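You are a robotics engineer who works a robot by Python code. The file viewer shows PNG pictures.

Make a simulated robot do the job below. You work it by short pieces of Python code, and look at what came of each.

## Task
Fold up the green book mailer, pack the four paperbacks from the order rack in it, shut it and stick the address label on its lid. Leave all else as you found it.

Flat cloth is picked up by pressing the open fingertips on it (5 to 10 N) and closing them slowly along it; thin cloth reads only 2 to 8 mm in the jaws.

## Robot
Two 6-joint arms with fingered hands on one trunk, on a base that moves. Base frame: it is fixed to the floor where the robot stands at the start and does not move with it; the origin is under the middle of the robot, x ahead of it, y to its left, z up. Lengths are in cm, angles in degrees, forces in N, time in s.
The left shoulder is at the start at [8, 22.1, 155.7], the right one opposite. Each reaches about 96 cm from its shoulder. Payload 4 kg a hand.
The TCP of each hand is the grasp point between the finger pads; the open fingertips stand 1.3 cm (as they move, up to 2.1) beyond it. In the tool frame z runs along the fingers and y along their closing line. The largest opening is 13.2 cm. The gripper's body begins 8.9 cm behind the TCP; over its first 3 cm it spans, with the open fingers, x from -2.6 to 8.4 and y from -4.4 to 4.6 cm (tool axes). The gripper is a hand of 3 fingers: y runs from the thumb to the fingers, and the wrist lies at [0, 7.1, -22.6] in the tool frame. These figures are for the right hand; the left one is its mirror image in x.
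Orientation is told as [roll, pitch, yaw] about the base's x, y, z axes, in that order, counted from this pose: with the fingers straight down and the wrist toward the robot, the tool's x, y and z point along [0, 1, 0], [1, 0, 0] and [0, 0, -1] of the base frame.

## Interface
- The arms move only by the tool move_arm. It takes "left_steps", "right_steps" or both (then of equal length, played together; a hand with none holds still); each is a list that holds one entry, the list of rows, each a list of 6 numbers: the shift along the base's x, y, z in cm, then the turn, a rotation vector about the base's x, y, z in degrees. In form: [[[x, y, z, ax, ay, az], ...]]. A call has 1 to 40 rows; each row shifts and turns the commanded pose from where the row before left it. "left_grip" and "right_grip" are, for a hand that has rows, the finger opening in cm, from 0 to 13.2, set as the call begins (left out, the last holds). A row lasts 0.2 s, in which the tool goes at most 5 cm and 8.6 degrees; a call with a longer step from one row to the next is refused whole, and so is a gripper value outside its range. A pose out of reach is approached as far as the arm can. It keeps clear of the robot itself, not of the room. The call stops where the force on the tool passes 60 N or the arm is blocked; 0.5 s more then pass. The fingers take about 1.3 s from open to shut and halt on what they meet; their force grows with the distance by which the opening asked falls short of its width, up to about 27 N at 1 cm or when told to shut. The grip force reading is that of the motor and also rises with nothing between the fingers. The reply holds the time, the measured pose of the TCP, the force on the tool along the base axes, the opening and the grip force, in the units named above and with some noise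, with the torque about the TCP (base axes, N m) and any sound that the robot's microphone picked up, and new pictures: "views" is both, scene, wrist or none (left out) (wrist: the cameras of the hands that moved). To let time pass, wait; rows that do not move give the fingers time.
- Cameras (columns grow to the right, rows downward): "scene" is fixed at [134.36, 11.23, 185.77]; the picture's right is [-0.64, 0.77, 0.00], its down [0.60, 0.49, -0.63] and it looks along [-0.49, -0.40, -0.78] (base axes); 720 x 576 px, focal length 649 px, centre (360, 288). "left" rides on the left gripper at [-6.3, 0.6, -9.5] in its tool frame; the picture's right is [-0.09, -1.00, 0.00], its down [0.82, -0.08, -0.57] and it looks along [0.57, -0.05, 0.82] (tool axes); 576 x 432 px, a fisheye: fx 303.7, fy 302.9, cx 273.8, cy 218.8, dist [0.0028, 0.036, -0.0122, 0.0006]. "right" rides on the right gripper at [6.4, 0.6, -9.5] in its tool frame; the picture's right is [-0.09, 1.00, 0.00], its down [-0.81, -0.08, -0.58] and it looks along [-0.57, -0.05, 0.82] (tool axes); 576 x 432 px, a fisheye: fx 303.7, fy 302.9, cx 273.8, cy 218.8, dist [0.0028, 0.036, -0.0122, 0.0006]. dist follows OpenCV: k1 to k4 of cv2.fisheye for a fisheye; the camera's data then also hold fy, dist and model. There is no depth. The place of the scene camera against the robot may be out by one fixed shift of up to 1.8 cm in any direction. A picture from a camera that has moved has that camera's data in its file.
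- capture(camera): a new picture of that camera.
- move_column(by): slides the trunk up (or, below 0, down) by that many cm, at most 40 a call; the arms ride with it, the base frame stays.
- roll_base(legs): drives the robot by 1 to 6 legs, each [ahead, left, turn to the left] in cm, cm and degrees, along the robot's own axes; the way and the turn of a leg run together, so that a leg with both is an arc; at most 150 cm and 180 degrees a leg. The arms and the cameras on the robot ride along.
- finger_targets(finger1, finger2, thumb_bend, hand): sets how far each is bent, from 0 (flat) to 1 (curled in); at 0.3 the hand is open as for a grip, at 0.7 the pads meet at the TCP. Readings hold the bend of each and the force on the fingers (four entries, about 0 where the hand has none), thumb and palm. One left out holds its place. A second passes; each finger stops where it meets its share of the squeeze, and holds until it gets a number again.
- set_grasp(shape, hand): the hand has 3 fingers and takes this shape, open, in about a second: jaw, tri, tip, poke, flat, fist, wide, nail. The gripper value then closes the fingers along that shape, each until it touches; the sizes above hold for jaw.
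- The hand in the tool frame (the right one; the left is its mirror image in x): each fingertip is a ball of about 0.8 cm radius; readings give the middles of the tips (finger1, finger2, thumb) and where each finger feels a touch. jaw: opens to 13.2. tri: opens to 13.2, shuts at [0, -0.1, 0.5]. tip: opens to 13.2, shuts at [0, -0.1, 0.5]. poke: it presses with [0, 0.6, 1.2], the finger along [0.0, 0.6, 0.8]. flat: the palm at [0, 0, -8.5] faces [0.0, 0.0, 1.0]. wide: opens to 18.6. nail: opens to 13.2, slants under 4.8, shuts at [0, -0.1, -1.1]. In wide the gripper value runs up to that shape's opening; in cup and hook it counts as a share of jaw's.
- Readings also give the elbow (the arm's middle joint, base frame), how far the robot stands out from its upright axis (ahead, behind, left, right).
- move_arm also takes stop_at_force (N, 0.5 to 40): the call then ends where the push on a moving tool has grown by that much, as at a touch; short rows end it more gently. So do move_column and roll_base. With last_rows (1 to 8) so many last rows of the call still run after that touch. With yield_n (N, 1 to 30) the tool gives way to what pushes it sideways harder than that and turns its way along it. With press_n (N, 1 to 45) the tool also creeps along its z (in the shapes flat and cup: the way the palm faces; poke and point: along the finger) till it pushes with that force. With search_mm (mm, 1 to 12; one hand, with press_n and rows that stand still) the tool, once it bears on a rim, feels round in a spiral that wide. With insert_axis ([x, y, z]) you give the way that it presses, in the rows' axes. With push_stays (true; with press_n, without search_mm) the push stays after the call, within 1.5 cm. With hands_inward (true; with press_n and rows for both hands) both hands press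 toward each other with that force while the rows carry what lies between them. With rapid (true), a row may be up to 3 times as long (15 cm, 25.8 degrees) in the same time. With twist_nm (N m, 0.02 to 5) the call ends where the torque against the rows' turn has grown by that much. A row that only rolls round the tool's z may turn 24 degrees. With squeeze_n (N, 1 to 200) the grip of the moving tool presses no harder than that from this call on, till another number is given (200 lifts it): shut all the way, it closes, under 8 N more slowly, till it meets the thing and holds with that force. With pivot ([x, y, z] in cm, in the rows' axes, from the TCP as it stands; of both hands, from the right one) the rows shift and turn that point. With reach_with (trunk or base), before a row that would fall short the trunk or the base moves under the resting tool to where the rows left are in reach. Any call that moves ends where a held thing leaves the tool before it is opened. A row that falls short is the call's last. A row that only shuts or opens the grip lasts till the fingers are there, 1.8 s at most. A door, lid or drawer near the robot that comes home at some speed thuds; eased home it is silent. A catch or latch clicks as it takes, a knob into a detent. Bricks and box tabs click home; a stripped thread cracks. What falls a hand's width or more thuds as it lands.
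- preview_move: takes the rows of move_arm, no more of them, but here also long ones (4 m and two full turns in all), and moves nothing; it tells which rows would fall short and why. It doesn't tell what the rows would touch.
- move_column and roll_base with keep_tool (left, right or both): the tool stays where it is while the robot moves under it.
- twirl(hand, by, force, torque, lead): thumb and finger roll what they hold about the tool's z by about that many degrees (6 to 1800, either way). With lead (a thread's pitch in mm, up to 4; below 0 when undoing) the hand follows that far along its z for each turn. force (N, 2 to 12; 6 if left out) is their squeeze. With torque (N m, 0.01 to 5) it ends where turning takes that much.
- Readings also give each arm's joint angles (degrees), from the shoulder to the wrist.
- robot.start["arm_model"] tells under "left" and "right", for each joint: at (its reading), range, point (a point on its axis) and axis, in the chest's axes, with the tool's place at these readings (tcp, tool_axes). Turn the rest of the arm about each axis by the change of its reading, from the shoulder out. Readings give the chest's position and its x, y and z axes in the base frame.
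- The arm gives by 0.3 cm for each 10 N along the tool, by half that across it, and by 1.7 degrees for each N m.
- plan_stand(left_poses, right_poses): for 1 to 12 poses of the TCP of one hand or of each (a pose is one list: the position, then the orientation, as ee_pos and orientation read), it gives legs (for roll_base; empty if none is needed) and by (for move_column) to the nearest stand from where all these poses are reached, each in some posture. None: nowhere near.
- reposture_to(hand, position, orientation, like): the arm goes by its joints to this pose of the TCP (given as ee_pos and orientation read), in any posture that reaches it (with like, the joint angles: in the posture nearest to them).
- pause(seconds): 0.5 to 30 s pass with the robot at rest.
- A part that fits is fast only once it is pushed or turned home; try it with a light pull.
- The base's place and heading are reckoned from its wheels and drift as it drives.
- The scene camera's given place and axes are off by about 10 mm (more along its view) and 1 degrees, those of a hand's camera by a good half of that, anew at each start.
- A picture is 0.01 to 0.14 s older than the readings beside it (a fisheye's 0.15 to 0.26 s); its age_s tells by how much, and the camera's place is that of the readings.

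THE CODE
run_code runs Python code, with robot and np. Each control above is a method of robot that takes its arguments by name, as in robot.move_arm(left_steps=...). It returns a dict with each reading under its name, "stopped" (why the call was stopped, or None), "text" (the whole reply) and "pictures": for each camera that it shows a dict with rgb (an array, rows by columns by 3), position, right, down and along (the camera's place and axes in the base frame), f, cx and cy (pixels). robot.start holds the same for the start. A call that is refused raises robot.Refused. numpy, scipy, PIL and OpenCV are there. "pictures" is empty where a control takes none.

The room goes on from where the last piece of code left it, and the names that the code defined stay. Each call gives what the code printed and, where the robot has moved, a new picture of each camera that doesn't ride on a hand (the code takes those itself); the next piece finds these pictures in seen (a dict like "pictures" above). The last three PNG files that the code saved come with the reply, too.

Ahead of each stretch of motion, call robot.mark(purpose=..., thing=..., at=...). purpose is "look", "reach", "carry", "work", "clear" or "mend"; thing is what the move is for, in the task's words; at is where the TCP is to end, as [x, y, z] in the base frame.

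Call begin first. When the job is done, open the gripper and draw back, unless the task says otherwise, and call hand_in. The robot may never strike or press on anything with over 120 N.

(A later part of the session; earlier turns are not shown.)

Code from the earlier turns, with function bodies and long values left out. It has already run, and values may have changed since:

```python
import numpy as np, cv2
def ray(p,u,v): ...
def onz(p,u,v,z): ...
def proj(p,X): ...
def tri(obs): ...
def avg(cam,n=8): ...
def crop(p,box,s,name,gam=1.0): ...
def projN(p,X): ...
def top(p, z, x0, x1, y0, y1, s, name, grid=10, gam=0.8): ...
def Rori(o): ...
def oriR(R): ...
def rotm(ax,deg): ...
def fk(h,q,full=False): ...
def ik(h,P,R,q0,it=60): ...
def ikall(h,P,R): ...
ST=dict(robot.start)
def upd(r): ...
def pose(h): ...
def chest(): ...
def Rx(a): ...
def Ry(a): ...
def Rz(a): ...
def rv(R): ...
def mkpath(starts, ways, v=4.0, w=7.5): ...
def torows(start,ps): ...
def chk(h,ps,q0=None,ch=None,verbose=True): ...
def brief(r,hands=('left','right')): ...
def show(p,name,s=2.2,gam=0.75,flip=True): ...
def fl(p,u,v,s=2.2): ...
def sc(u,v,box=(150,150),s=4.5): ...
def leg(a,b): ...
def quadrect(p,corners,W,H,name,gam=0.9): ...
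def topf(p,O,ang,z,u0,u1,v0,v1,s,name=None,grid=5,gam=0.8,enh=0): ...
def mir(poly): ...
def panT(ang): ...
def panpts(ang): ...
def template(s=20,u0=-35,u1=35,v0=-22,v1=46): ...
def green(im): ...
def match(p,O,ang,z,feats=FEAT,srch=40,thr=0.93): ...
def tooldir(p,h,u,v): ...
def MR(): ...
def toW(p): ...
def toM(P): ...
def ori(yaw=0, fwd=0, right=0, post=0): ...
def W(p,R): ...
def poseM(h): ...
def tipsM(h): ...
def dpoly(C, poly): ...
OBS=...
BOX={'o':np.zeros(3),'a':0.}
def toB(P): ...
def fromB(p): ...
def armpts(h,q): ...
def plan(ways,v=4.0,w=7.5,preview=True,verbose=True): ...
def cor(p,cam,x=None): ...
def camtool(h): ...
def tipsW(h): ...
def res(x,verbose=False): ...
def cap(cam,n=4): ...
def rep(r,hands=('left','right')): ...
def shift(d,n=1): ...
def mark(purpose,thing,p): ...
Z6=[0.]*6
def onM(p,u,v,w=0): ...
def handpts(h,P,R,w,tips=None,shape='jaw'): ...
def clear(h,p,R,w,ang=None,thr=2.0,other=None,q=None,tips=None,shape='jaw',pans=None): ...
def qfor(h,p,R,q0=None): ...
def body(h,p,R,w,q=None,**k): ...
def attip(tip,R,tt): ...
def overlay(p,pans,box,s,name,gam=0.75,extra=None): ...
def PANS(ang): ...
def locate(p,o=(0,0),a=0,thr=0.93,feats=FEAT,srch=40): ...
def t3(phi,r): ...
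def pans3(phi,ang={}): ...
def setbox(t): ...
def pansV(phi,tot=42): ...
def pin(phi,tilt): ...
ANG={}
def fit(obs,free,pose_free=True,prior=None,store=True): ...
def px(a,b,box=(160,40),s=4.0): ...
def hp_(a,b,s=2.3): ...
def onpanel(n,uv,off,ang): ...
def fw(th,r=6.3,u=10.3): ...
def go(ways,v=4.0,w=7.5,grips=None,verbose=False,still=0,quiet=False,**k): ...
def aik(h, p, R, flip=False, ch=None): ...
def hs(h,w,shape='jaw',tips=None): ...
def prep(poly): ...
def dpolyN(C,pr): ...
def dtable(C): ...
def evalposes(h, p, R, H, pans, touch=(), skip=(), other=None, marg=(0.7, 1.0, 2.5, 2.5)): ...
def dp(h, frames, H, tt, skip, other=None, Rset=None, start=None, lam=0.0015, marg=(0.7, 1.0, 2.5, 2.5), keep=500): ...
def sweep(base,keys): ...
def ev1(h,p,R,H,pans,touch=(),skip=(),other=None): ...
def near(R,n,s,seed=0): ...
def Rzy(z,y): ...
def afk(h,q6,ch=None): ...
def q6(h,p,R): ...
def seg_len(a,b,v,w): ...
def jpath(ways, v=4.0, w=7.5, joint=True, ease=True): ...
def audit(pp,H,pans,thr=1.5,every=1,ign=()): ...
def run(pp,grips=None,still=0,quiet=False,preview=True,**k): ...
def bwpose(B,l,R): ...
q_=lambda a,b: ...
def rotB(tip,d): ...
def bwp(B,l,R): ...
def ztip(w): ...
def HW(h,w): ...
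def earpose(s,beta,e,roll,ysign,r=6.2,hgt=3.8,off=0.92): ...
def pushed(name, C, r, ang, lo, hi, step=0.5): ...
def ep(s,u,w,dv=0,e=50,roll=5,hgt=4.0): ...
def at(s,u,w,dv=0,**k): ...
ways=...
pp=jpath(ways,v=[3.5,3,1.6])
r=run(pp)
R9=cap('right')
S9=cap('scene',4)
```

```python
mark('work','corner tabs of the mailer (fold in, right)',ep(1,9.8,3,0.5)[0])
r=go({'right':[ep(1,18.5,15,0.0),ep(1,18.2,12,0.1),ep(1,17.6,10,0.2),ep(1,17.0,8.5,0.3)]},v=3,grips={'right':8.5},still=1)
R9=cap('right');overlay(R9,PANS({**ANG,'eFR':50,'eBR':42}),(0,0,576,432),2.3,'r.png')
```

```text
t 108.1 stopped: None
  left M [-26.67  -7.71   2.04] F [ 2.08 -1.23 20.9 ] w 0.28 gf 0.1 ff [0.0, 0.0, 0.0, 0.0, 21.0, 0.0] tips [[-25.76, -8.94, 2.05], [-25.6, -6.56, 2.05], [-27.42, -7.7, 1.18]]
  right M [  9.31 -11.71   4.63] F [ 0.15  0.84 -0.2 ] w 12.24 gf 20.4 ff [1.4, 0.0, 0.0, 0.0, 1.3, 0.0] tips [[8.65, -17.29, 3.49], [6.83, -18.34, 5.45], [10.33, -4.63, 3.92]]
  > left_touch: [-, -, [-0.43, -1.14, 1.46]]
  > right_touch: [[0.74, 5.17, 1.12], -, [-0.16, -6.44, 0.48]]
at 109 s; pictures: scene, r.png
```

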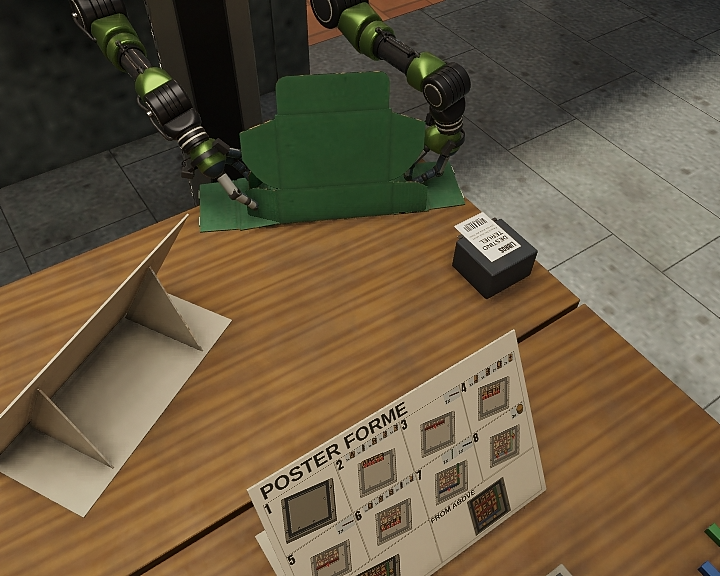

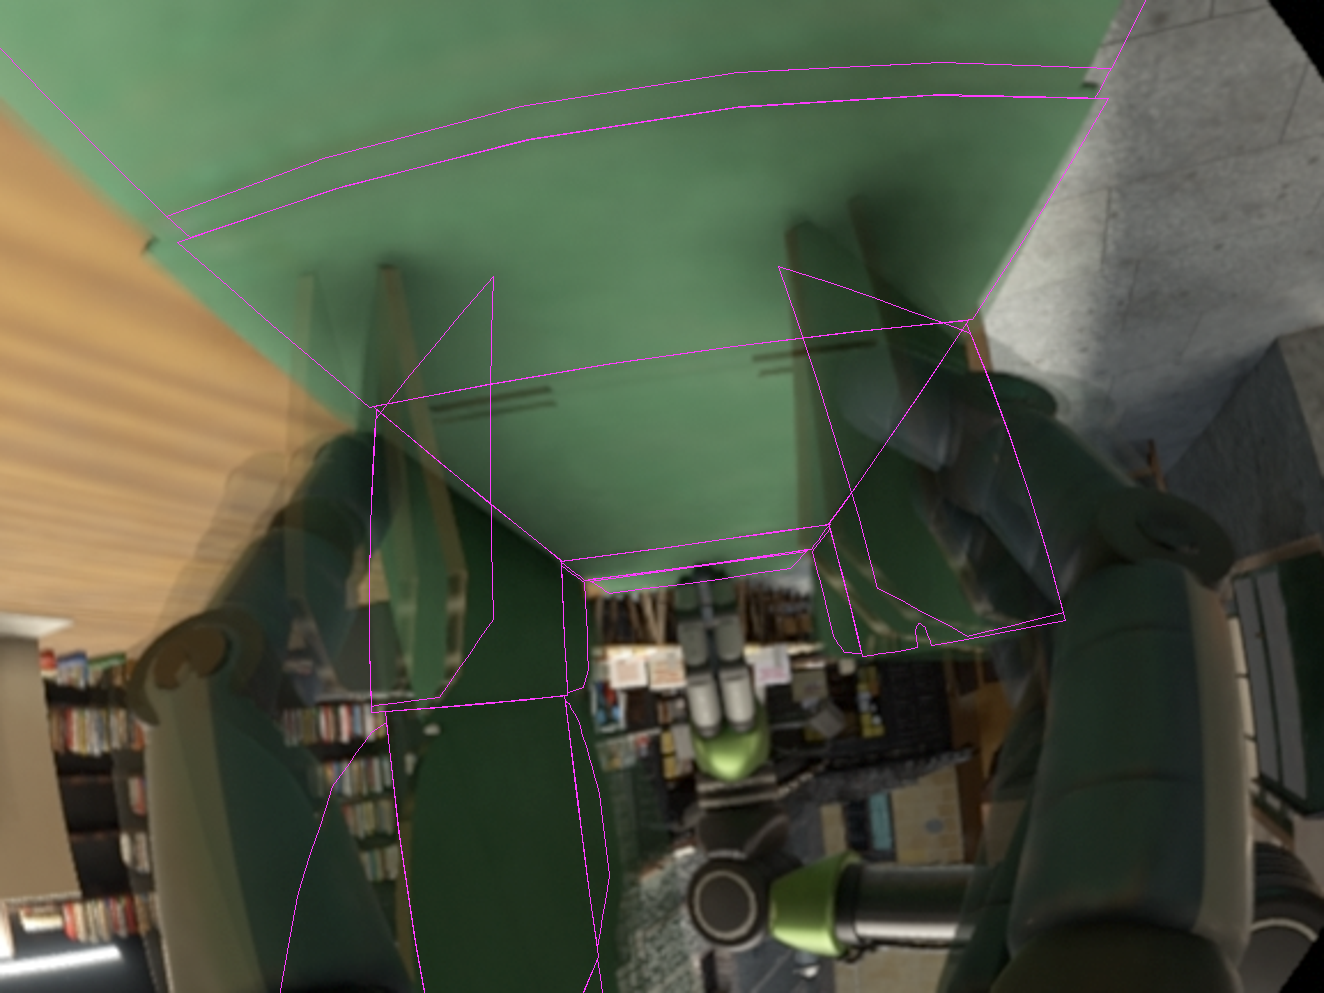

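```python
r=go({'right':[ep(1,16.7,8,0.3),ep(1,16.4,7,0.3),ep(1,16.1,6,0.3),ep(1,15.8,5,0.3),ep(1,15.4,4.5,0.3)]},v=3,grips={'right':4.0},still=3)
R9=cap('right',1);overlay(R9,PANS({**ANG,'eFR':75,'eBR':68}),(0,0,576,432),2.3,'r.png');print(ST['right_fingertips'])
```

```text
t 110.8 stopped: None
  left M [-26.61  -7.84   1.92] F [ 0.48 -1.74 19.2 ] w 0.51 gf 0.1 ff [0.1, 0.1, 0.1, 0.0, 19.1, 0.0] tips [[-25.69, -9.06, 1.93], [-25.54, -6.69, 1.93], [-27.36, -7.83, 1.06]]
  right M [  8.29 -11.68   4.6 ] F [ 4.77 -1.07  0.8 ] w 5.85 gf 5.3 ff [0.0, 4.5, 0.0, 0.1, 2.3, 0.0] tips [[8.56, -14.15, 3.63], [6.25, -15.93, 5.29], [8.73, -7.69, 4.05]]
  > left_touch: [-, -, [-0.5, -1.19, 1.41]]
  > right_touch: [-, [-1.55, 4.85, 1.38], [-0.34, -3.53, 0.91]]
[[1.25, 2.32, 0.4], [-1.23, 4.58, 0.47], [-0.01, -4.03, 0.43]]
at 111 s; pictures: scene, r.png
```

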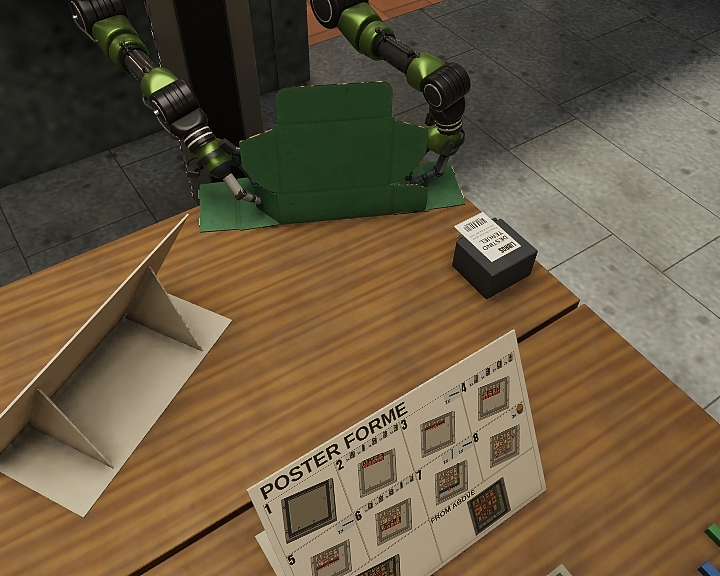

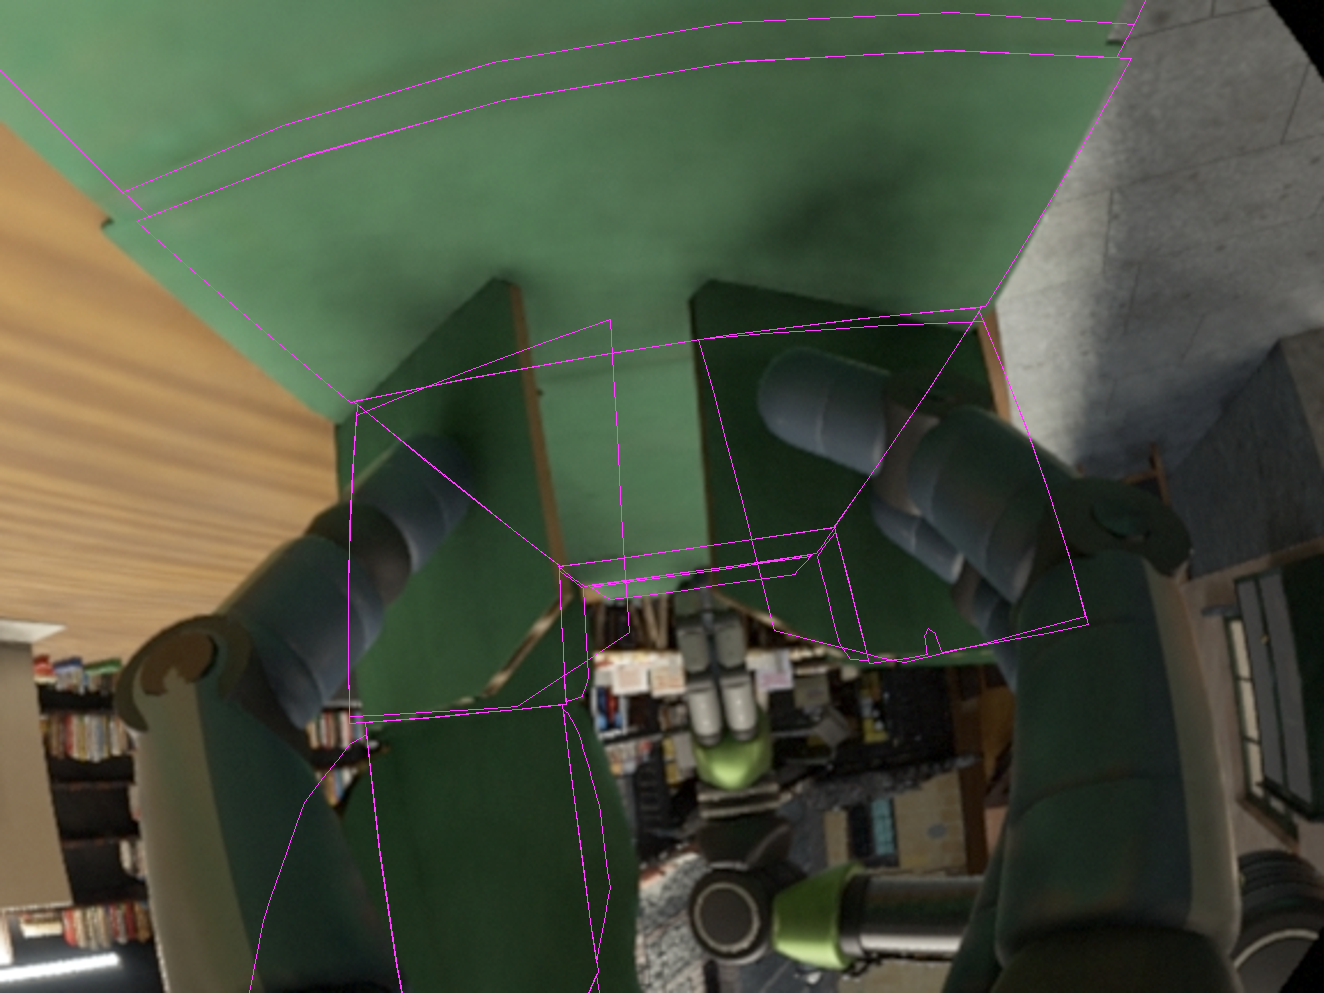

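```python
r=go({'right':[ep(1,15.0,3,0.3),ep(1,14.4,3,0.3),ep(1,13.6,2.5,0.3),ep(1,12.8,2.5,0.3),ep(1,12.0,2.5,0.3),ep(1,11.2,2.5,0.3),ep(1,10.5,2.5,0.3)]},v=3,grips={'right':2.2},still=2)
R9=cap('right',1);overlay(R9,PANS({**ANG,'eFR':118,'eBR':112}),(0,0,576,432),2.3,'r.png');print(ST['right_fingertips'],[toB(x) for x in tipsM('right')])
L9=cap('left',1);overlay(L9,PANS({**ANG,'eFR':118,'eBR':112}),(0,0,576,432),2.3,'l.png')
```

```text
t 113.2 stopped: None
  left M [-26.71  -7.71   2.04] F [-0.79 -2.01 23.8 ] w 0.23 gf 0.1 ff [0.1, 0.0, 0.1, 0.0, 23.0, 0.0] tips [[-25.79, -8.94, 2.05], [-25.64, -6.56, 2.05], [-27.38, -7.64, 1.23]]
  right M [  3.02 -10.77   4.29] F [ 1.98 -0.57  0.7 ] w 2.28 gf 2.7 ff [0.1, 0.9, 0.0, 0.0, 0.8, 0.0] tips [[3.4, -12.3, 3.24], [1.46, -12.27, 4.86], [3.14, -8.92, 4.0]]
  > left_touch: [-, -, [-0.47, -1.17, 1.46]]
  > right_touch: [-, [-1.74, 3.98, -0.48], [-0.47, -1.95, 1.33]]
[[1.24, 1.37, 0.45], [-1.25, 1.81, 0.44], [-0.07, -1.85, 0.3]] [array([11.3 , -1.02,  3.21]), array([ 9.37, -1.22,  4.83]), array([10.64,  2.31,  3.97])]
at 113 s; pictures: scene, r.png, l.png
```

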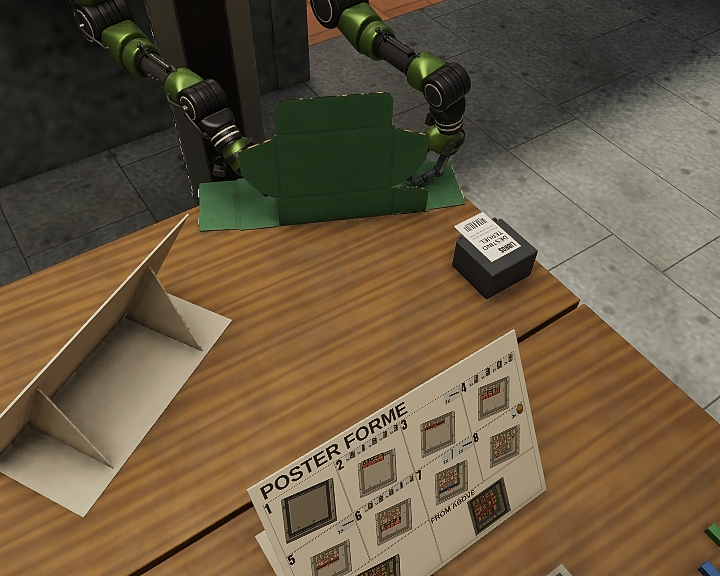

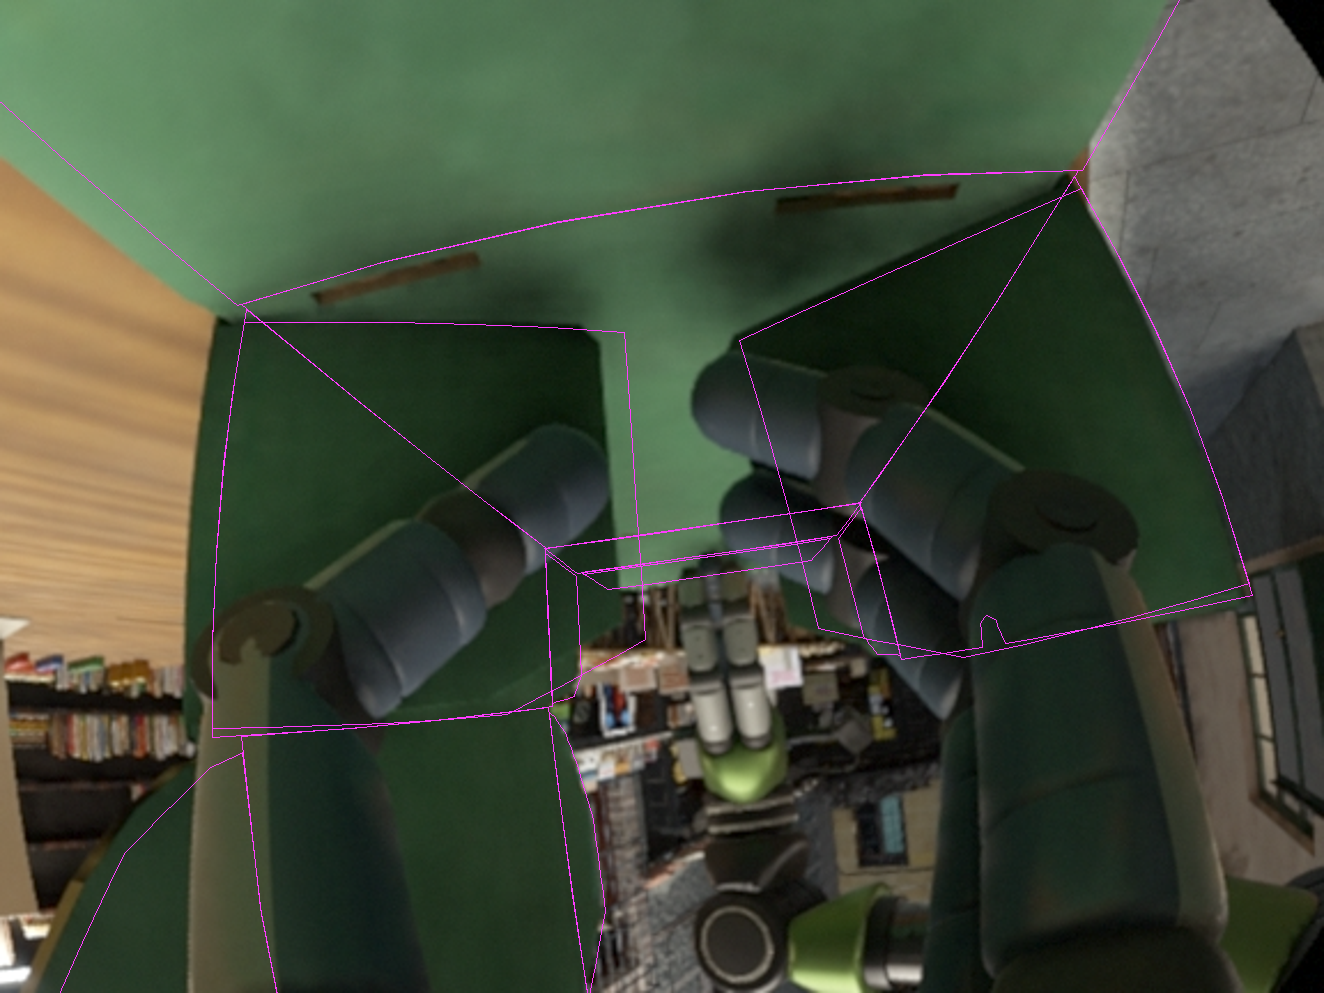

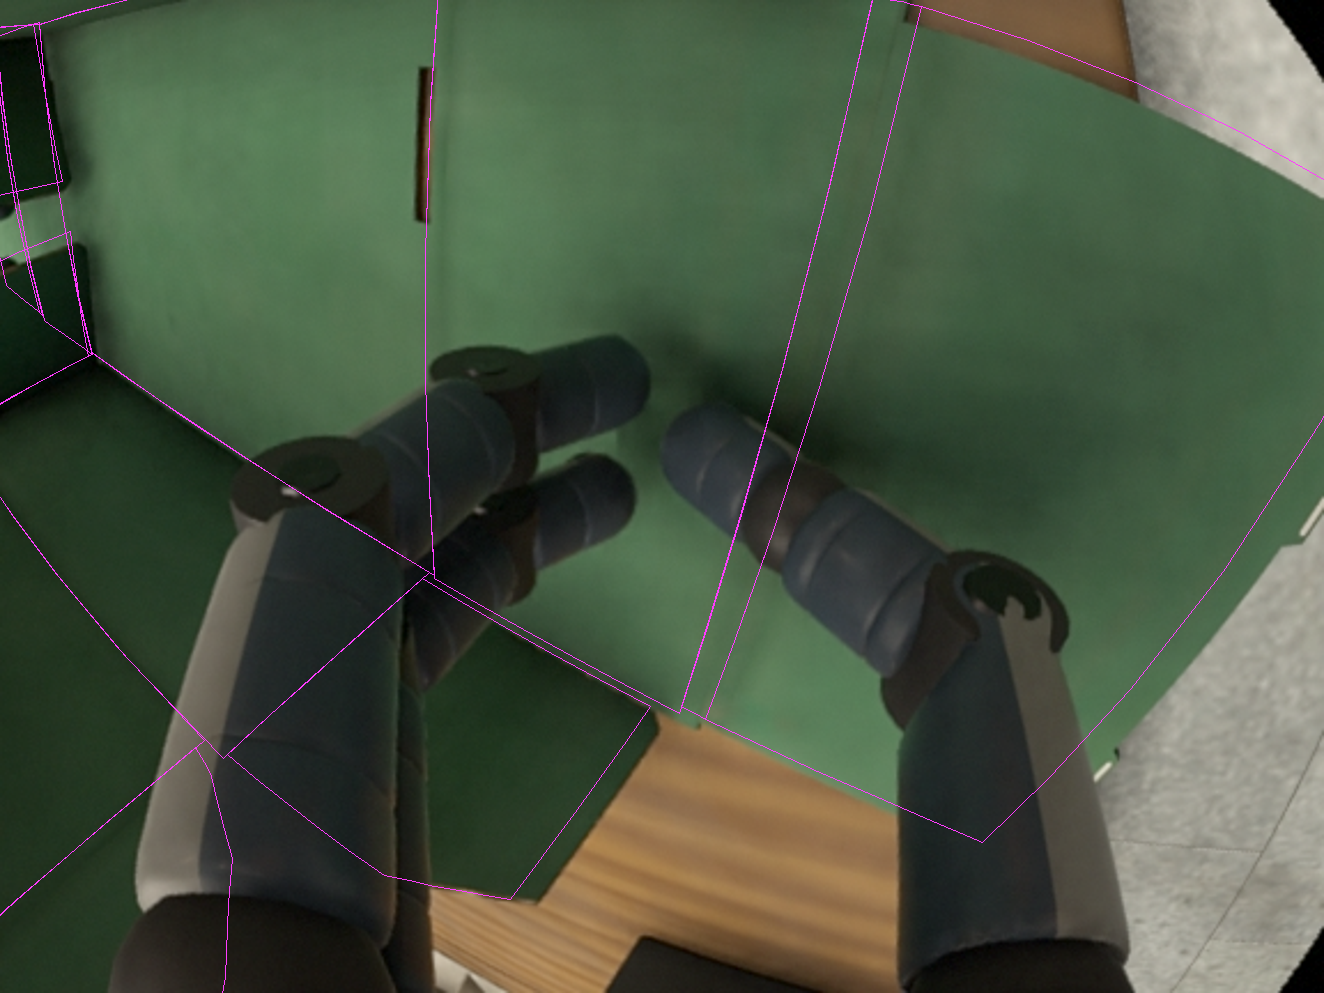

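```python
p,R=ep(1,9.45,2.5,0.35);c_=fromB((9.45,0.35,4));pe=(c_+Rz(7)@(p-c_),Rz(7)@R)
H=hs('right',2.3,'jaw',[(1.24,1.37,0.45),(-1.25,1.81,0.44),(0,-1.85,0.3)])
for P_,R_ in (poseM('right'),pe):
    C=P_+H[0]@R_.T;print(pushed('eFR',C,H[1],ANG,80,140,1),pushed('eBR',C,H[1],ANG,80,140,1))
r=go({'right':[pe]},v=0.6,w=4,still=2,quiet=True)
mark('clear','corner tabs of the mailer (right)',ep(1,17,2.5,0.3,hgt=6.5)[0])
r=go({'right':[ep(1,12,2.5,0.3),ep(1,17,2.5,0.3,hgt=6.5)]},v=2,still=2)
ANG.update(eFR=90,eBR=90)
R9=cap('right',2);overlay(R9,PANS(ANG),(0,0,576,432),2.3,'r.png')
```

```text
117.0 111.0
123.0 121.0
t 116.0 stopped: stopped in row 6 (right hand): the held thing left the tool; the commanded pose is now the measured one
  left M [-26.69  -7.71   1.99] F [ 0.53 -2.68 23.5 ] w 0.34 gf 0.0 ff [0.0, 0.0, 0.0, 0.0, 23.3, 0.0] tips [[-25.77, -8.93, 2.0], [-25.61, -6.56, 2.0], [-27.44, -7.6, 1.08]]
  right M [  7.41 -11.31   5.89] F [-0.19  0.97 -0.3 ] w 2.27 gf 5.7 ff [0.0, 0.1, 0.0, 0.0, 0.0, 0.0] tips [[7.79, -12.87, 4.88], [5.92, -12.95, 6.48], [7.54, -9.51, 5.53]]
  > left_touch: [-, -, [-0.49, -1.11, 1.42]]
  > stopped in row 6 (right hand): the held thing left the tool; the commanded pose is now the measured one
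at 116 s; pictures: scene, r.png
```

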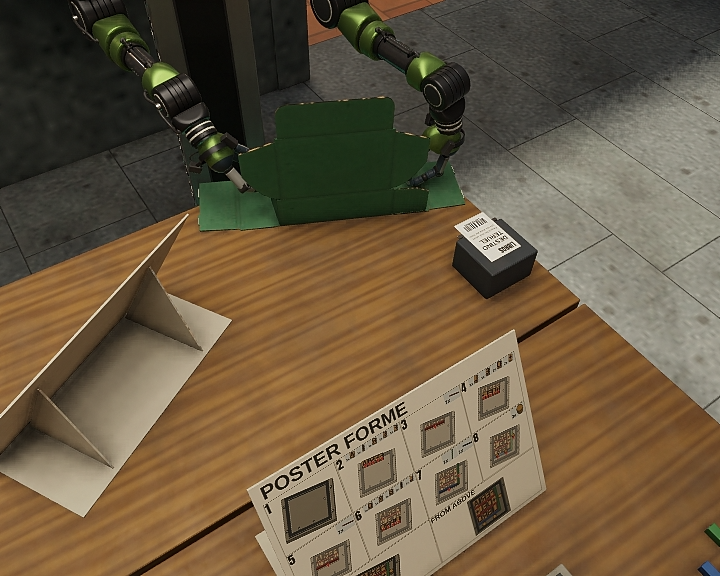

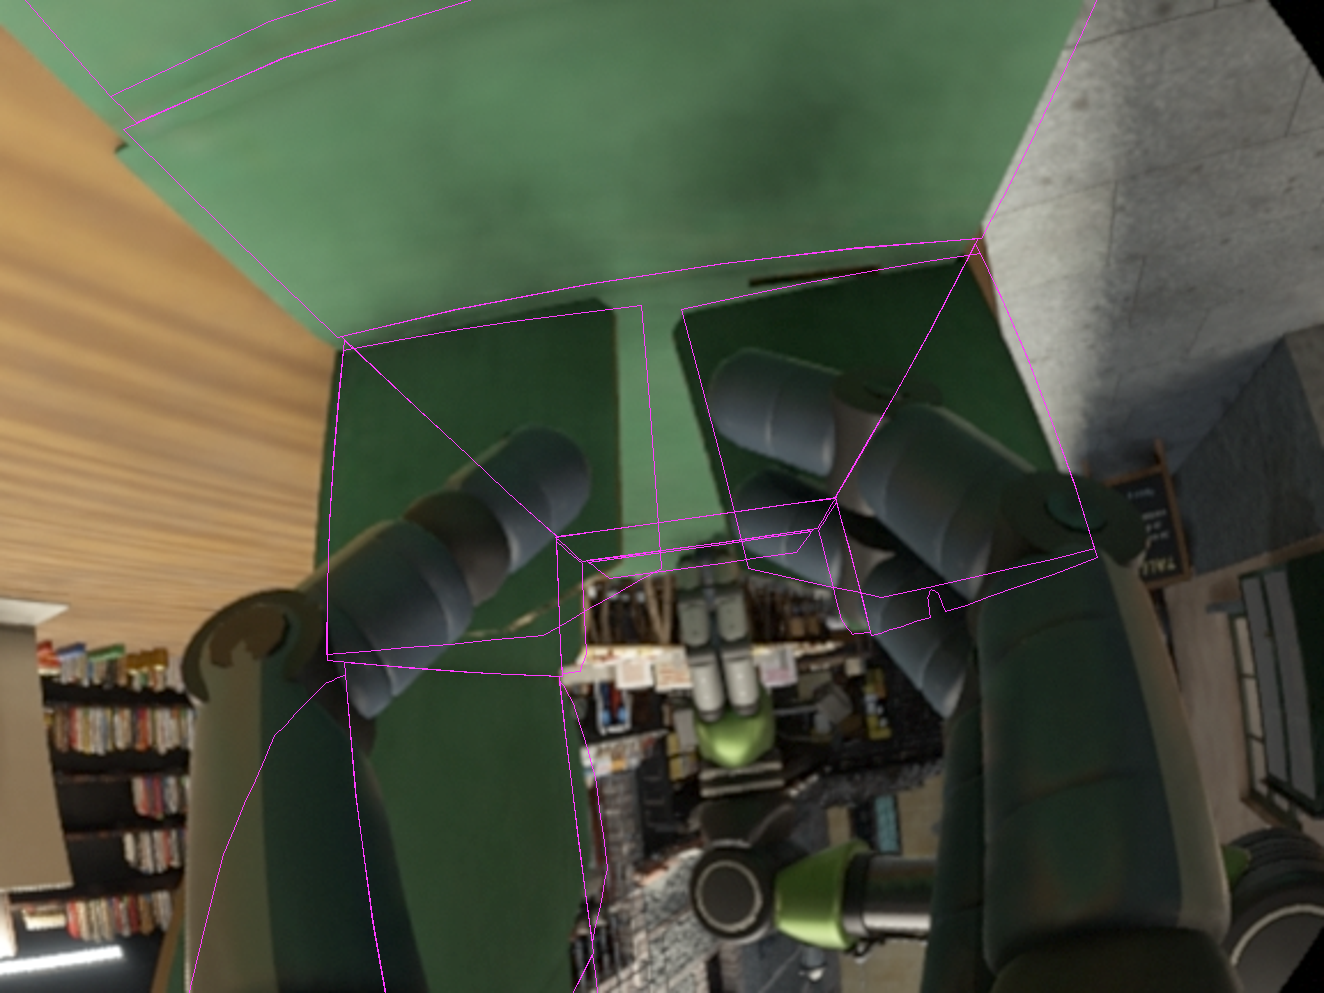

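```python
ANG.update(eFR=94,eBR=86,B=86)
def side(s,al,g):
    n='R' if s==1 else 'L';return {'S'+n:al,'P'+n:(g-al)/2,'I'+n:(g-al)/2}
def sp(s,x,z,v=0): return fromB((s*(12.3-x),v,z))
def sori(s,el,fwd=0,post=0):
    # hand pointing inward, el degrees below the horizontal, fingers above / inside
    return ori(90*s,fwd,-s*(90-el),post=BOX['a']+post)
def innerpt(s,al,g,r,v=0,off=0.92):
    n='R' if s==1 else 'L';return onpanel('I'+n,(s*(21.1+r),v),-off,side(s,al,g))
WJ=8.0;TH=np.array([0,-WJ/2-0.85,0.4]);FG=np.array([0,WJ/2+0.8,0.5])
def lift_keys(s,v0=-5,fwd=0,post=0):
    K=[]
    for al,r,el,v in ((-2,14.7,20,v0),(10,14.2,20,v0),(30,13.2,20,v0*0.8),(55,12,15,v0*0.5),(75,11,8,v0*0.3),(89,10.2,0,-1),(90,5.2,0,-1)):
        n='R' if s==1 else 'L';tip=onpanel('S'+n,(s*(12.3+r),v),-0.95,{'S'+n:al})
        K.append((attip(tip,sori(s,el,fwd,post),TH),side(s,al,al)))
    return K
def roll_keys(s,fwd=0,post=0,r=5.6):
    K=[]
    for g in (112,135,157,180,198):
        f=toB(innerpt(s,90,g,r,-1));xf=12.3-s*f[0];dx=xf+1.0;dz=np.sqrt(max((WJ+1.65)**2-dx**2,1));el=90-np.degrees(np.arctan2(dz,dx))
        K.append((attip(fromB(f),sori(s,el,fwd,post),FG),side(s,90,g)))
    return K
AL={**ANG,'eFL':90,'eBL':90}
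KL=lift_keys(-1)+roll_keys(-1)+[(attip(sp(-1,2.2,4.0,-1),sori(-1,75),(0,0,0.5)),side(-1,90,230)),(attip(sp(-1,0.35,3.3,-1),sori(-1,80),(0,0,0.5)),side(-1,90,270))]
def cl(h,p,R,H,pans,thr=1.5):
    q,ok,E,Wr=aik(h,np.array(p)[None],R[None]);ts=np.linspace(0,0.85,7)[:,None]
    C=np.r_[p+H[0]@R.T,E*(1-ts)+Wr*ts];r=np.r_[H[1],np.full(7,4.8)]
    d={n:round(float((dpolyN(C,prep(pl))-r-0.1).min()),1) for n,pl in {**pans,**OBS}.items()};d['table']=round(float((dtable(C)-r).min()),1)
    return q[0].round(),bool(ok[0]),{k:v for k,v in d.items() if v<(thr+1.5 if k in OBS else thr)},(C,r)
LBs=[]
for i,((p,R),a) in enumerate(KL):
    w=WJ if i<len(KL)-2 else (5 if i==len(KL)-2 else 1)
    o=cl('left',p,R,hs('left',w),PANS({**AL,**a}));LBs.append(o[3]);print(list(a.values()),toB(p),*o[:3])
LALL=(np.concatenate([b[0] for b in LBs[6:]]),np.concatenate([b[1] for b in LBs[6:]]))
SW=sweep(AL,[{**side(-1,90,180)}]);SW['ILx']=PANS({**AL,**side(-1,90,180)})['IL']
for yaw,fwd,rt in ((-150,0,0),(-130,0,-5),(-170,0,-5),(170,0,-5),(150,0,-10),(-110,5,-5),(-150,8,0),(180,8,0)):
    R=ori(yaw,fwd,rt,post=BOX['a']);p=fromB((5,-1,1.0))-R@np.array([0,0,0.5]);o=cl('right',p,R,hs('right',0.3),SW)
    print(yaw,fwd,rt,*o[:3],round((np.linalg.norm(o[3][0][:,None]-LALL[0][None],axis=2)-o[3][1][:,None]-LALL[1][None]).min(),1))
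```

```text
[-2, 0.0, 0.0] [-25.67  -5.     3.23] [  38.   43.   16.   19.  -84. -146.] False {'IL': -0.5, 'table': 1.0}
[10, 0.0, 0.0] [-25.17  -5.     6.22] [  37.   45.   16.   19.  -86. -145.] False {'IL': -0.1, 'table': 1.4}
[30, 0.0, 0.0] [-22.92  -4.    10.47] [  35.   35.   42.   20. -100. -138.] True {'IL': 0.0}
[55, 0.0, 0.0] [-19.09  -2.5   14.07] [  32.   31.   52.   25. -108. -132.] True {'IL': 0.0}
[75, 0.0, 0.0] [-15.79  -1.5   15.24] [  30.   31.   50.   32. -110. -129.] True {'IL': 0.1}
[89, 0.0, 0.0] [-13.83  -1.    15.03] [  29.   33.   40.   37. -108. -131.] True {'SL': 1.4, 'PL': 0.8, 'IL': 0.1}
[90, 0.0, 0.0] [-13.65  -1.    10.05] [  29.   42.   16.   35.  -95. -140.] False {'eBL': 1.2, 'eFL': 0.2, 'SL': 0.0, 'IL': -0.1}
[90, 11.0, 11.0] [-12.59  -1.     9.8 ] [  26.   27.   51.   28. -101. -129.] True {'eBL': 1.3, 'eFL': 0.4, 'SL': 0.2, 'IL': 0.0}
[90, 22.5, 22.5] [-11.44  -1.     9.37] [  22.   20.   70.   18. -101. -123.] True {'eBL': 1.2, 'eFL': 0.4, 'SL': 0.2, 'IL': 0.0}
[90, 33.5, 33.5] [-10.58  -1.     8.35] [  17.   15.   79.    9. -100. -119.] True {'eBL': 1.2, 'eFL': 0.4, 'SL': 0.2, 'IL': 0.0}
[90, 45.0, 45.0] [-10.07  -1.     6.63] [  14.   13.   82.    2.  -96. -116.] True {'eBL': 1.1, 'eFL': 0.4, 'SL': 0.2, 'IL': 0.0}
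[90, 54.0, 54.0] [-10.03  -1.     4.82] [  14.   13.   80.    2.  -93. -116.] True {'base': 0.8, 'eBL': 1.0, 'eFL': 0.4, 'SL': 0.2, 'IL': 0.0, 'table': 0.6}
[90, 70.0, 70.0] [-10.23  -1.     4.48] [   1.    7.   90.  -24.  -91. -105.] True {'eBL': 1.1, 'eFL': 0.4, 'SL': 0.2, 'IL': 0.5}
[90, 90.0, 90.0] [-12.04  -1.     3.79] [   0.    7.   89.  -29.  -88. -104.] True {'eBL': 0.6, 'eFL': 0.3, 'SL': 0.1, 'PL': 1.3, 'IL': 0.0}
-150 0 0 [ -42.    9.   81.  -19.  -54. -150.] True {'base': 0.1, 'table': 0.3} 6.2
-130 0 -5 [-37.   6.  84.   4. -46. 179.] True {'base': -0.0, 'table': 0.2} 7.0
-170 0 -5 [ -43.    8.   81.  -29.  -59. -125.] True {'base': -0.0, 'table': 0.2} 5.8
170 0 -5 [ -44.   12.   77.  -36.  -71. -105.] True {'base': 0.0, 'table': 0.2} 3.4
150 0 -10 [-44.  13.  76. -35. -80. -87.] True {'base': 0.0, 'eFR': 1.4, 'table': 0.2} 3.3
-110 5 -5 [-35.   4.  85.  19. -46. 149.] True {'base': -0.1, 'eFR': 1.3, 'table': 0.2} 6.2
-150 8 0 [ -45.    6.   82.  -30.  -50. -142.] True {'base': -0.1, 'table': 0.1} 5.9
180 8 0 [ -48.   10.   77.  -45.  -67. -108.] True {'base': -0.0, 'table': 0.2} 2.5
at 116 s; pictures: none, as the robot has not moved
```

```python
RH=ori(-168,0,-5,post=BOX['a']);pH=fromB((5,-1,1.0))-RH@np.array([0,0,0.5])
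PLn,RLn=poseM('left')
ways={'right':[ep(1,16,2,0.3,e=55,hgt=10.5),(fromB((8,-1,12)),ori(-172,0,-15,post=BOX['a'])),(pH+[0,0,5],RH),(pH+[0,0,1.2],RH)],
      'left':[(PLn+[-0.3,0,2],RLn),(fromB((-21,0,5)),Rz(-25)@RLn),(fromB((-22.5,0,6)),Rz(-50)@RLn),ep(-1,23,2,-0.2,hgt=5.0)]}
pp=jpath(ways,v=[3,3.5,3.5,2.5])
audit(pp,{'right':hs('right',1.0),'left':hs('left',0.3)},PANS(ANG),thr=1.5)
for u,w in ((23,18.6),(18.6,18.6),(15,4),(9.5,2.5)): print(cl('left',*ep(-1,u,w,-0.2),HW('left',w),PANS({**ANG,'eFL':np.interp(u,[9.5,15,18.6],[122,70,0]),'eBL':np.interp(u,[9.5,15,18.6],[122,70,0])}))[:3])
```

```text
right 56 rows ok True qmin [ -42.  -12.   83.  -28.  -67. -133.] qmax [ -17.    8.  113.    6.  -42. -128.]
left 56 rows ok True qmin [  18.   17.   58.   -8.  -86. -166.] qmax [ 35.  24.  75.  52. -79. 143.]
  0  R{'eBR': 1.3} L{'table': 1.0, 'SL': 0.8, 'PL': 0.9, 'IL': 1.2}
  15  L{'eBL': 0.4}
  16  L{'eBL': -0.8, 'wL': 0.7}
  17  L{'eBL': -0.9, 'wL': 0.3}
  18  L{'eBL': -0.9, 'wL': 0.6}
  19  L{'eBL': 0.4, 'wL': 0.3}
  20  L{'eBL': 1.3, 'wL': 0.4}
  21  L{'wL': 1.1}
  32  R{'base': 1.5}
  33  R{'base': 1.4}
  34  R{'base': 1.4}
  35  R{'base': 1.4}
  36  R{'base': 1.4}
  37  R{'base': 1.3}
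  38  R{'base': 1.3}
  39  R{'base': 1.3}
  40  R{'table': 1.5, 'base': 1.3}
  41  R{'table': 1.5, 'base': 1.2}
  42  R{'table': 1.4, 'base': 1.2}
  43  R{'table': 1.4, 'base': 1.2}
  44  R{'table': 1.4, 'base': 1.2}
  45  R{'table': 1.4, 'base': 1.2}
  46  R{'table': 1.4, 'base': 1.2}
  47  R{'table': 1.4, 'base': 1.2} L{'table': 1.4, 'IL': 0.9}
  48  R{'table': 1.4, 'base': 1.2} L{'table': 1.2, 'IL': 0.6}
  49  R{'table': 1.4, 'base': 1.2} L{'table': 1.2, 'IL': 0.9}
  50  R{'table': 1.4, 'base': 1.2} L{'IL': 0.7}
  51  R{'table': 1.4, 'base': 1.2} L{'table': 1.4, 'IL': 1.1}
  52  R{'table': 1.4, 'base': 1.2}
  53  R{'table': 1.4, 'base': 1.2}
  54  R{'table': 1.4, 'base': 1.2}
  55  R{'table': 1.4, 'base': 1.2}
(array([ 34.,  23.,  54.,  53., -76., 141.]), True, {})
(array([ 30.,  17.,  64.,  52., -75., 145.]), True, {'eBL': -0.3, 'eFL': -0.9})
(array([ 28.,  14.,  71.,  52., -76., 150.]), True, {'eBL': 0.1, 'eFL': -0.7})
(array([ 22.,   8.,  79.,  51., -72., 155.]), True, {'eBL': 0.4, 'eFL': -0.7})
at 116 s; pictures: none, as the robot has not moved
```

```python
def ep2(s,u,w,dv=0,e=50,roll=0,hgt=4.0,ys=1,yaw=0):
    R=Rz(BOX['a']+yaw)@Rzy([-s*np.cos(np.radians(e)),0,-np.sin(np.radians(e))],[0,ys,0])@Rz(roll)
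    return fromB((s*u,dv,hgt))-R@np.array([0,0,ztip(w)]),R
for ys,e,roll in ((1,60,0),(1,60,8),(1,60,-8),(1,45,8),(1,45,-8),(1,75,8),(1,75,-8),(-1,90,0),(-1,80,8),(-1,80,-8)):
    print(ys,e,roll)
    for u,w in ((21,18.6),(15,4),(9.5,2.5)): 
        b=np.interp(u,[9.5,15,18.6],[122,70,0]);print('   ',*cl('left',*ep2(-1,u,w,0,e,roll,ys=ys),HW('left',w),PANS({**ANG,'eFL':b,'eBL':b}))[:3])
```

```text
1 60 0
    [  20.   47.   16.   -2. -111.  -44.] False {'eBL': 0.2, 'eFL': 1.1}
    [  16.   34.   43.    2. -125.  -40.] True {'eBL': -0.8, 'eFL': -0.0}
    [  11.   28.   53.    7. -129.  -33.] True {'eBL': -0.7, 'eFL': 0.2, 'wL': -0.6}
1 60 8
    [  20.   44.   21.   -5. -110.  -51.] True {'eBL': -0.5}
    [  15.   32.   47.   -2. -124.  -47.] True {'eBL': -0.9, 'eFL': 0.3}
    [  10.   27.   56.    2. -127.  -41.] True {'eBL': -0.9, 'eFL': 0.5, 'wL': -0.6}
1 60 -8
    [  21.   46.   16.    2. -115.  -37.] False {'eBL': 1.2, 'eFL': 0.1}
    [  17.   35.   39.    6. -126.  -32.] True {'eBL': -0.7, 'eFL': -0.3}
    [  12.   29.   51.   12. -130.  -24.] True {'eBL': -0.5, 'eFL': 0.0, 'wL': -0.4}
1 45 8
    [  23.   46.   16.    1. -115.  -61.] False {'eBL': -0.3}
    [  20.   45.   16.    4. -115.  -57.] False {'eBL': -0.6, 'eFL': 0.3}
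    [  15.   35.   34.    9. -122.  -51.] True {'eBL': -0.6, 'eFL': 0.4}
1 45 -8
    [  24.   45.   16.    7. -123.  -46.] False {'eBL': 1.3, 'eFL': 0.4}
    [  21.   45.   16.   10. -122.  -43.] False {'eBL': -0.5, 'eFL': -0.3}
    [  16.   44.   16.   15. -120.  -38.] False {'eBL': -0.4, 'eFL': 0.1}
1 75 8
    [  15.   32.   48.  -13. -118.  -43.] True {'eBL': -0.7}
    [  10.   26.   61.  -10. -126.  -39.] True {'eBL': -1.0, 'eFL': 0.3, 'wL': 0.8}
    [   4.   22.   66.   -6. -128.  -32.] True {'eBL': -0.9, 'eFL': 0.5, 'lid': -0.5, 'wL': -0.6, 'T': -1.1}
1 75 -8
    [  17.   35.   42.   -5. -121.  -28.] True {'eBL': 0.8, 'eFL': -0.3}
    [  12.   27.   57.   -0. -129.  -22.] True {'eBL': -0.7, 'eFL': -0.4, 'wL': 1.1}
    [   6.   23.   64.    5. -131.  -15.] True {'eBL': -0.8, 'eFL': -0.4, 'lid': 0.8, 'wL': -0.5, 'T': 0.7}
-1 90 0
    [ 19.   5.  87.  23. -59. 143.] True {'eBL': 0.3, 'eFL': -0.9}
    [ 11.   1.  96.  18. -60. 152.] True {'eBL': -0.0, 'eFL': -1.0}
    [  3.  -2.  99.  12. -58. 161.] True {'eBL': -0.8, 'eFL': -0.8}
-1 80 8
    [ 24.   9.  81.  37. -68. 132.] True {'eBL': -0.5, 'eFL': 0.6}
    [ 18.   4.  91.  34. -68. 140.] True {'eBL': -0.4, 'eFL': -0.8}
    [ 10.   0.  95.  30. -65. 147.] True {'eBL': -0.7, 'eFL': -0.9}
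-1 80 -8
    [ 22.   7.  84.  27. -62. 151.] True {'eFL': -0.6}
    [ 15.   3.  93.  22. -63. 159.] True {'eBL': 0.3, 'eFL': -1.0}
    [  8.  -1.  97.  18. -60. 167.] True {'eBL': 0.2, 'eFL': -0.9}
at 116 s; pictures: none, as the robot has not moved
```

```python
HC=hs('left',0.3)
def earsw(sv,beta,R,r=5.9,hgt=3.4):
    # sv=+1 back tab, -1 front tab; the finger on the tab's side leads
    b=np.radians(beta);u=12.1+r*np.cos(b)+1.0*np.sin(b);v=8.15-r*np.sin(b)+1.0*np.cos(b)
    C=HC[0][[8,11,20,23]]@R.T;Cb=C@Rz(BOX['a']);n=np.array([np.sin(b),-sv*np.cos(b),0]);k=np.argmax(Cb@n)
    off=C[k].copy();off[2]=0
    return fromB((-u,sv*v,hgt))-off,R
for sv,nm,R in ((1,'eBL',sori(-1,42,post=12)),(-1,'eFL',sori(-1,45,post=8))):
    for beta in (-8,20,50,80,105,124):
        p,R=earsw(sv,beta,R);C=p+HC[0]@R.T;a={**ANG,'eBL':88 if sv==-1 else 0};pa=pushed(nm,C,HC[1],a,-10,140,1);a[nm]=max(pa,0)
        print(nm,beta,pa,toB(p),*cl('left',p,R,HC,PANS(a))[:3])
```

```text
eBL -8 -4.0 [-18.7  11.    3.4] [  19.   48.   16.    8.  -67. -113.] False {'eBL': 0.3}
eBL 20 21.0 [-19.22   8.04   3.4 ] [  21.   37.   36.    8.  -77. -113.] True {'eBL': -0.1}
eBL 50 49.0 [-17.89   5.24   3.4 ] [  21.   29.   51.    8.  -83. -113.] True {'eBL': -0.1}
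eBL 80 79.0 [-15.34   3.48   3.4 ] [  20.   23.   61.    8.  -86. -111.] True {'eBL': -0.0}
eBL 105 103.0 [-12.27   0.81   3.4 ] [  19.   15.   71.    8.  -89. -109.] True {'eBL': -0.1}
eBL 124 122.0 [-10.37   1.32   3.4 ] [  16.   15.   73.    8.  -90. -107.] True {'eBL': -0.1}
eFL -8 -4.0 [-18.43 -11.26   3.4 ] [  33.    6.   84.    4.  -94. -127.] True {'eFL': 0.4}
eFL 20 22.0 [-18.83  -8.4    3.4 ] [  30.   10.   80.    4.  -93. -125.] True {'eFL': -0.0}
eFL 50 50.0 [-17.51  -5.6    3.4 ] [  27.   12.   77.    4.  -92. -121.] True {'eFL': -0.0}
eFL 80 79.0 [-14.96  -3.84   3.4 ] [  23.   12.   77.    4.  -92. -117.] True {'eFL': -0.0}
eFL 105 103.0 [-12.72  -1.15   3.4 ] [  19.   13.   75.    5.  -91. -113.] True {'eBL': -0.3, 'eFL': -0.1}
eFL 124 122.0 [-10.81  -1.65   3.4 ] [  17.   11.   78.    5.  -91. -112.] True {'eBL': 1.0, 'eFL': -0.0}
at 116 s; pictures: none, as the robot has not moved
```

```python
RB=sori(-1,48,post=22);RF=sori(-1,45,post=8);RBe=sori(-1,45,post=10)
def bp(u,v,w,R): return (fromB((u,v,w)),R)
PLn,RLn=poseM('left')
ways={'right':[ep(1,16,2,0.3,e=55,hgt=10.5),(fromB((8,-1,12)),ori(-172,0,-15,post=BOX['a'])),(pH+[0,0,5],RH),(pH+[0,0,1.2],RH)],
      'left':[(PLn+[-1.2,0.5,1.2],RLn),bp(-23.5,5,3.4,RB),bp(-23.2,10,3.4,RB),bp(-19.2,11.2,3.4,RB)]}
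pp=jpath(ways,v=[3,3.5,3.5,2.5])
audit(pp,{'right':hs('right',1.0),'left':HC},PANS(ANG),thr=1.2)
swB=[bp(-19.3,8.2,3.4,RB),bp(-17.9,5.3,3.4,RB),bp(-15.2,3.2,3.4,RBe),bp(-12.6,2.5,3.4,RBe),bp(-10.3,2.6,3.4,RBe)]
swF=[bp(-18.9,-8.4,3.4,RF),bp(-17.6,-5.6,3.4,RF),bp(-15.2,-3.6,3.4,RF),bp(-12.8,-3.0,3.4,RF),bp(-10.9,-3.0,3.4,RF)]
for nm,sw in (('eBL',swB),('eFL',swF)):
    for p,R in sw:
        C=p+HC[0]@R.T;pa=pushed(nm,C,HC[1],ANG,-10,140,1);print(nm,pa,*cl('left',p,R,HC,PANS({**ANG,'eBL':88,nm:pa}))[:3])
```

```text
right 11 rows ok True qmin [ -42.  -12.   83.  -28.  -67. -133.] qmax [ -17.    8.  113.    6.  -42. -128.]
left 11 rows ok True qmin [  17.   17.   33.   -8.  -84. -118.] qmax [ 24.  40.  72.   2. -74. -99.]
  0  L{'table': 0.5, 'SL': 0.3, 'PL': 0.4, 'IL': 0.8}
  1  L{'table': 0.9, 'SL': 0.7, 'PL': 0.7, 'IL': 0.9}
  8  L{'eBL': 0.9}
  9  L{'eBL': 0.8}
  10  R{'base': 1.2} L{'eBL': 0.8}
eBL 20.0 [  19.   30.   51.    2.  -81. -100.] True {'eBL': -0.0}
eBL 50.0 [  20.   23.   62.    2.  -85. -100.] True {'eBL': -0.0}
eBL 80.0 [  19.   22.   63.    5.  -87. -112.] True {'eBL': -0.1}
eBL 105.0 [  17.   18.   68.    5.  -88. -109.] True {'eBL': -0.1}
eBL 131.0 [  14.   16.   71.    5.  -89. -107.] True {'eBL': -0.0}
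eFL 21.0 [  30.   10.   80.    4.  -93. -125.] True {'eFL': -0.1}
eFL 49.0 [  27.   12.   77.    4.  -92. -121.] True {'eFL': -0.1}
eFL 77.0 [  23.   12.   77.    4.  -91. -118.] True {'eFL': -0.1}
eFL 108.0 [  20.   11.   79.    5.  -92. -115.] True {'eBL': 1.4, 'eFL': -0.0}
eFL 129.0 [  18.    9.   81.    5.  -92. -112.] True {'eFL': -0.1}
at 116 s; pictures: none, as the robot has not moved
```

```python
mark('reach','corner tabs of the mailer (left); right hand holds the floor',pp['left'][-1][0])
r=run(pp,grips={'right':0.3})
r=upd(robot.move_arm(right_steps=[[Z6]*7],press_n=20,insert_axis=[0,0,-1],push_stays=True));rep(r)
L9=cap('left',2);overlay(L9,PANS(ANG),(0,0,576,432),2.3,'l.png')
R9=cap('right',2);overlay(R9,PANS(ANG),(0,0,576,432),2.3,'r.png')
S9=cap('scene',4);overlay(S9,PANS(ANG),(160,40,520,300),3.8,'c1.png')
```

```text
t 119.7 stopped: None
  left M [-25.2    3.2    2.45] F [0.38 0.51 0.7 ] w 0.35 gf 0.0 ff [0.0, 0.2, 0.1, 0.0, 0.0, 0.0] tips [[-23.96, 2.34, 2.7], [-24.58, 4.63, 2.64], [-25.74, 3.09, 1.41]]
  right M [ -2.67 -11.62   2.8 ] F [-0.22 -0.03  0.7 ] w 0.01 gf 26.6 ff [0.0, 0.2, 0.0, 0.0, 0.0, 0.1] tips [[-1.53, -11.68, 2.38], [-3.88, -11.9, 2.62], [-2.61, -11.64, 2.87]]
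t 121.3 stopped: None
  left M [-25.33   3.15   2.51] F [-0.87 -0.85  0.1 ] w 0.35 gf 0.1 ff [0.0, 0.1, 0.1, 0.0, 0.1, 0.0] tips [[-24.09, 2.28, 2.75], [-24.71, 4.58, 2.7], [-25.87, 3.04, 1.47]]
  right M [ -2.69 -11.68   1.28] F [ 2.36 -8.11 20.1 ] w 0.01 gf 27.6 ff [28.8, 0.0, 0.1, 0.0, 0.0, 0.0] tips [[-1.46, -11.56, 1.04], [-3.9, -11.86, 1.1], [-2.67, -11.75, 1.26]]
  > right_touch: [[1.22, -0.18, 0.65], -, -]
at 121 s; pictures: scene, l.png, r.png, c1.png
```

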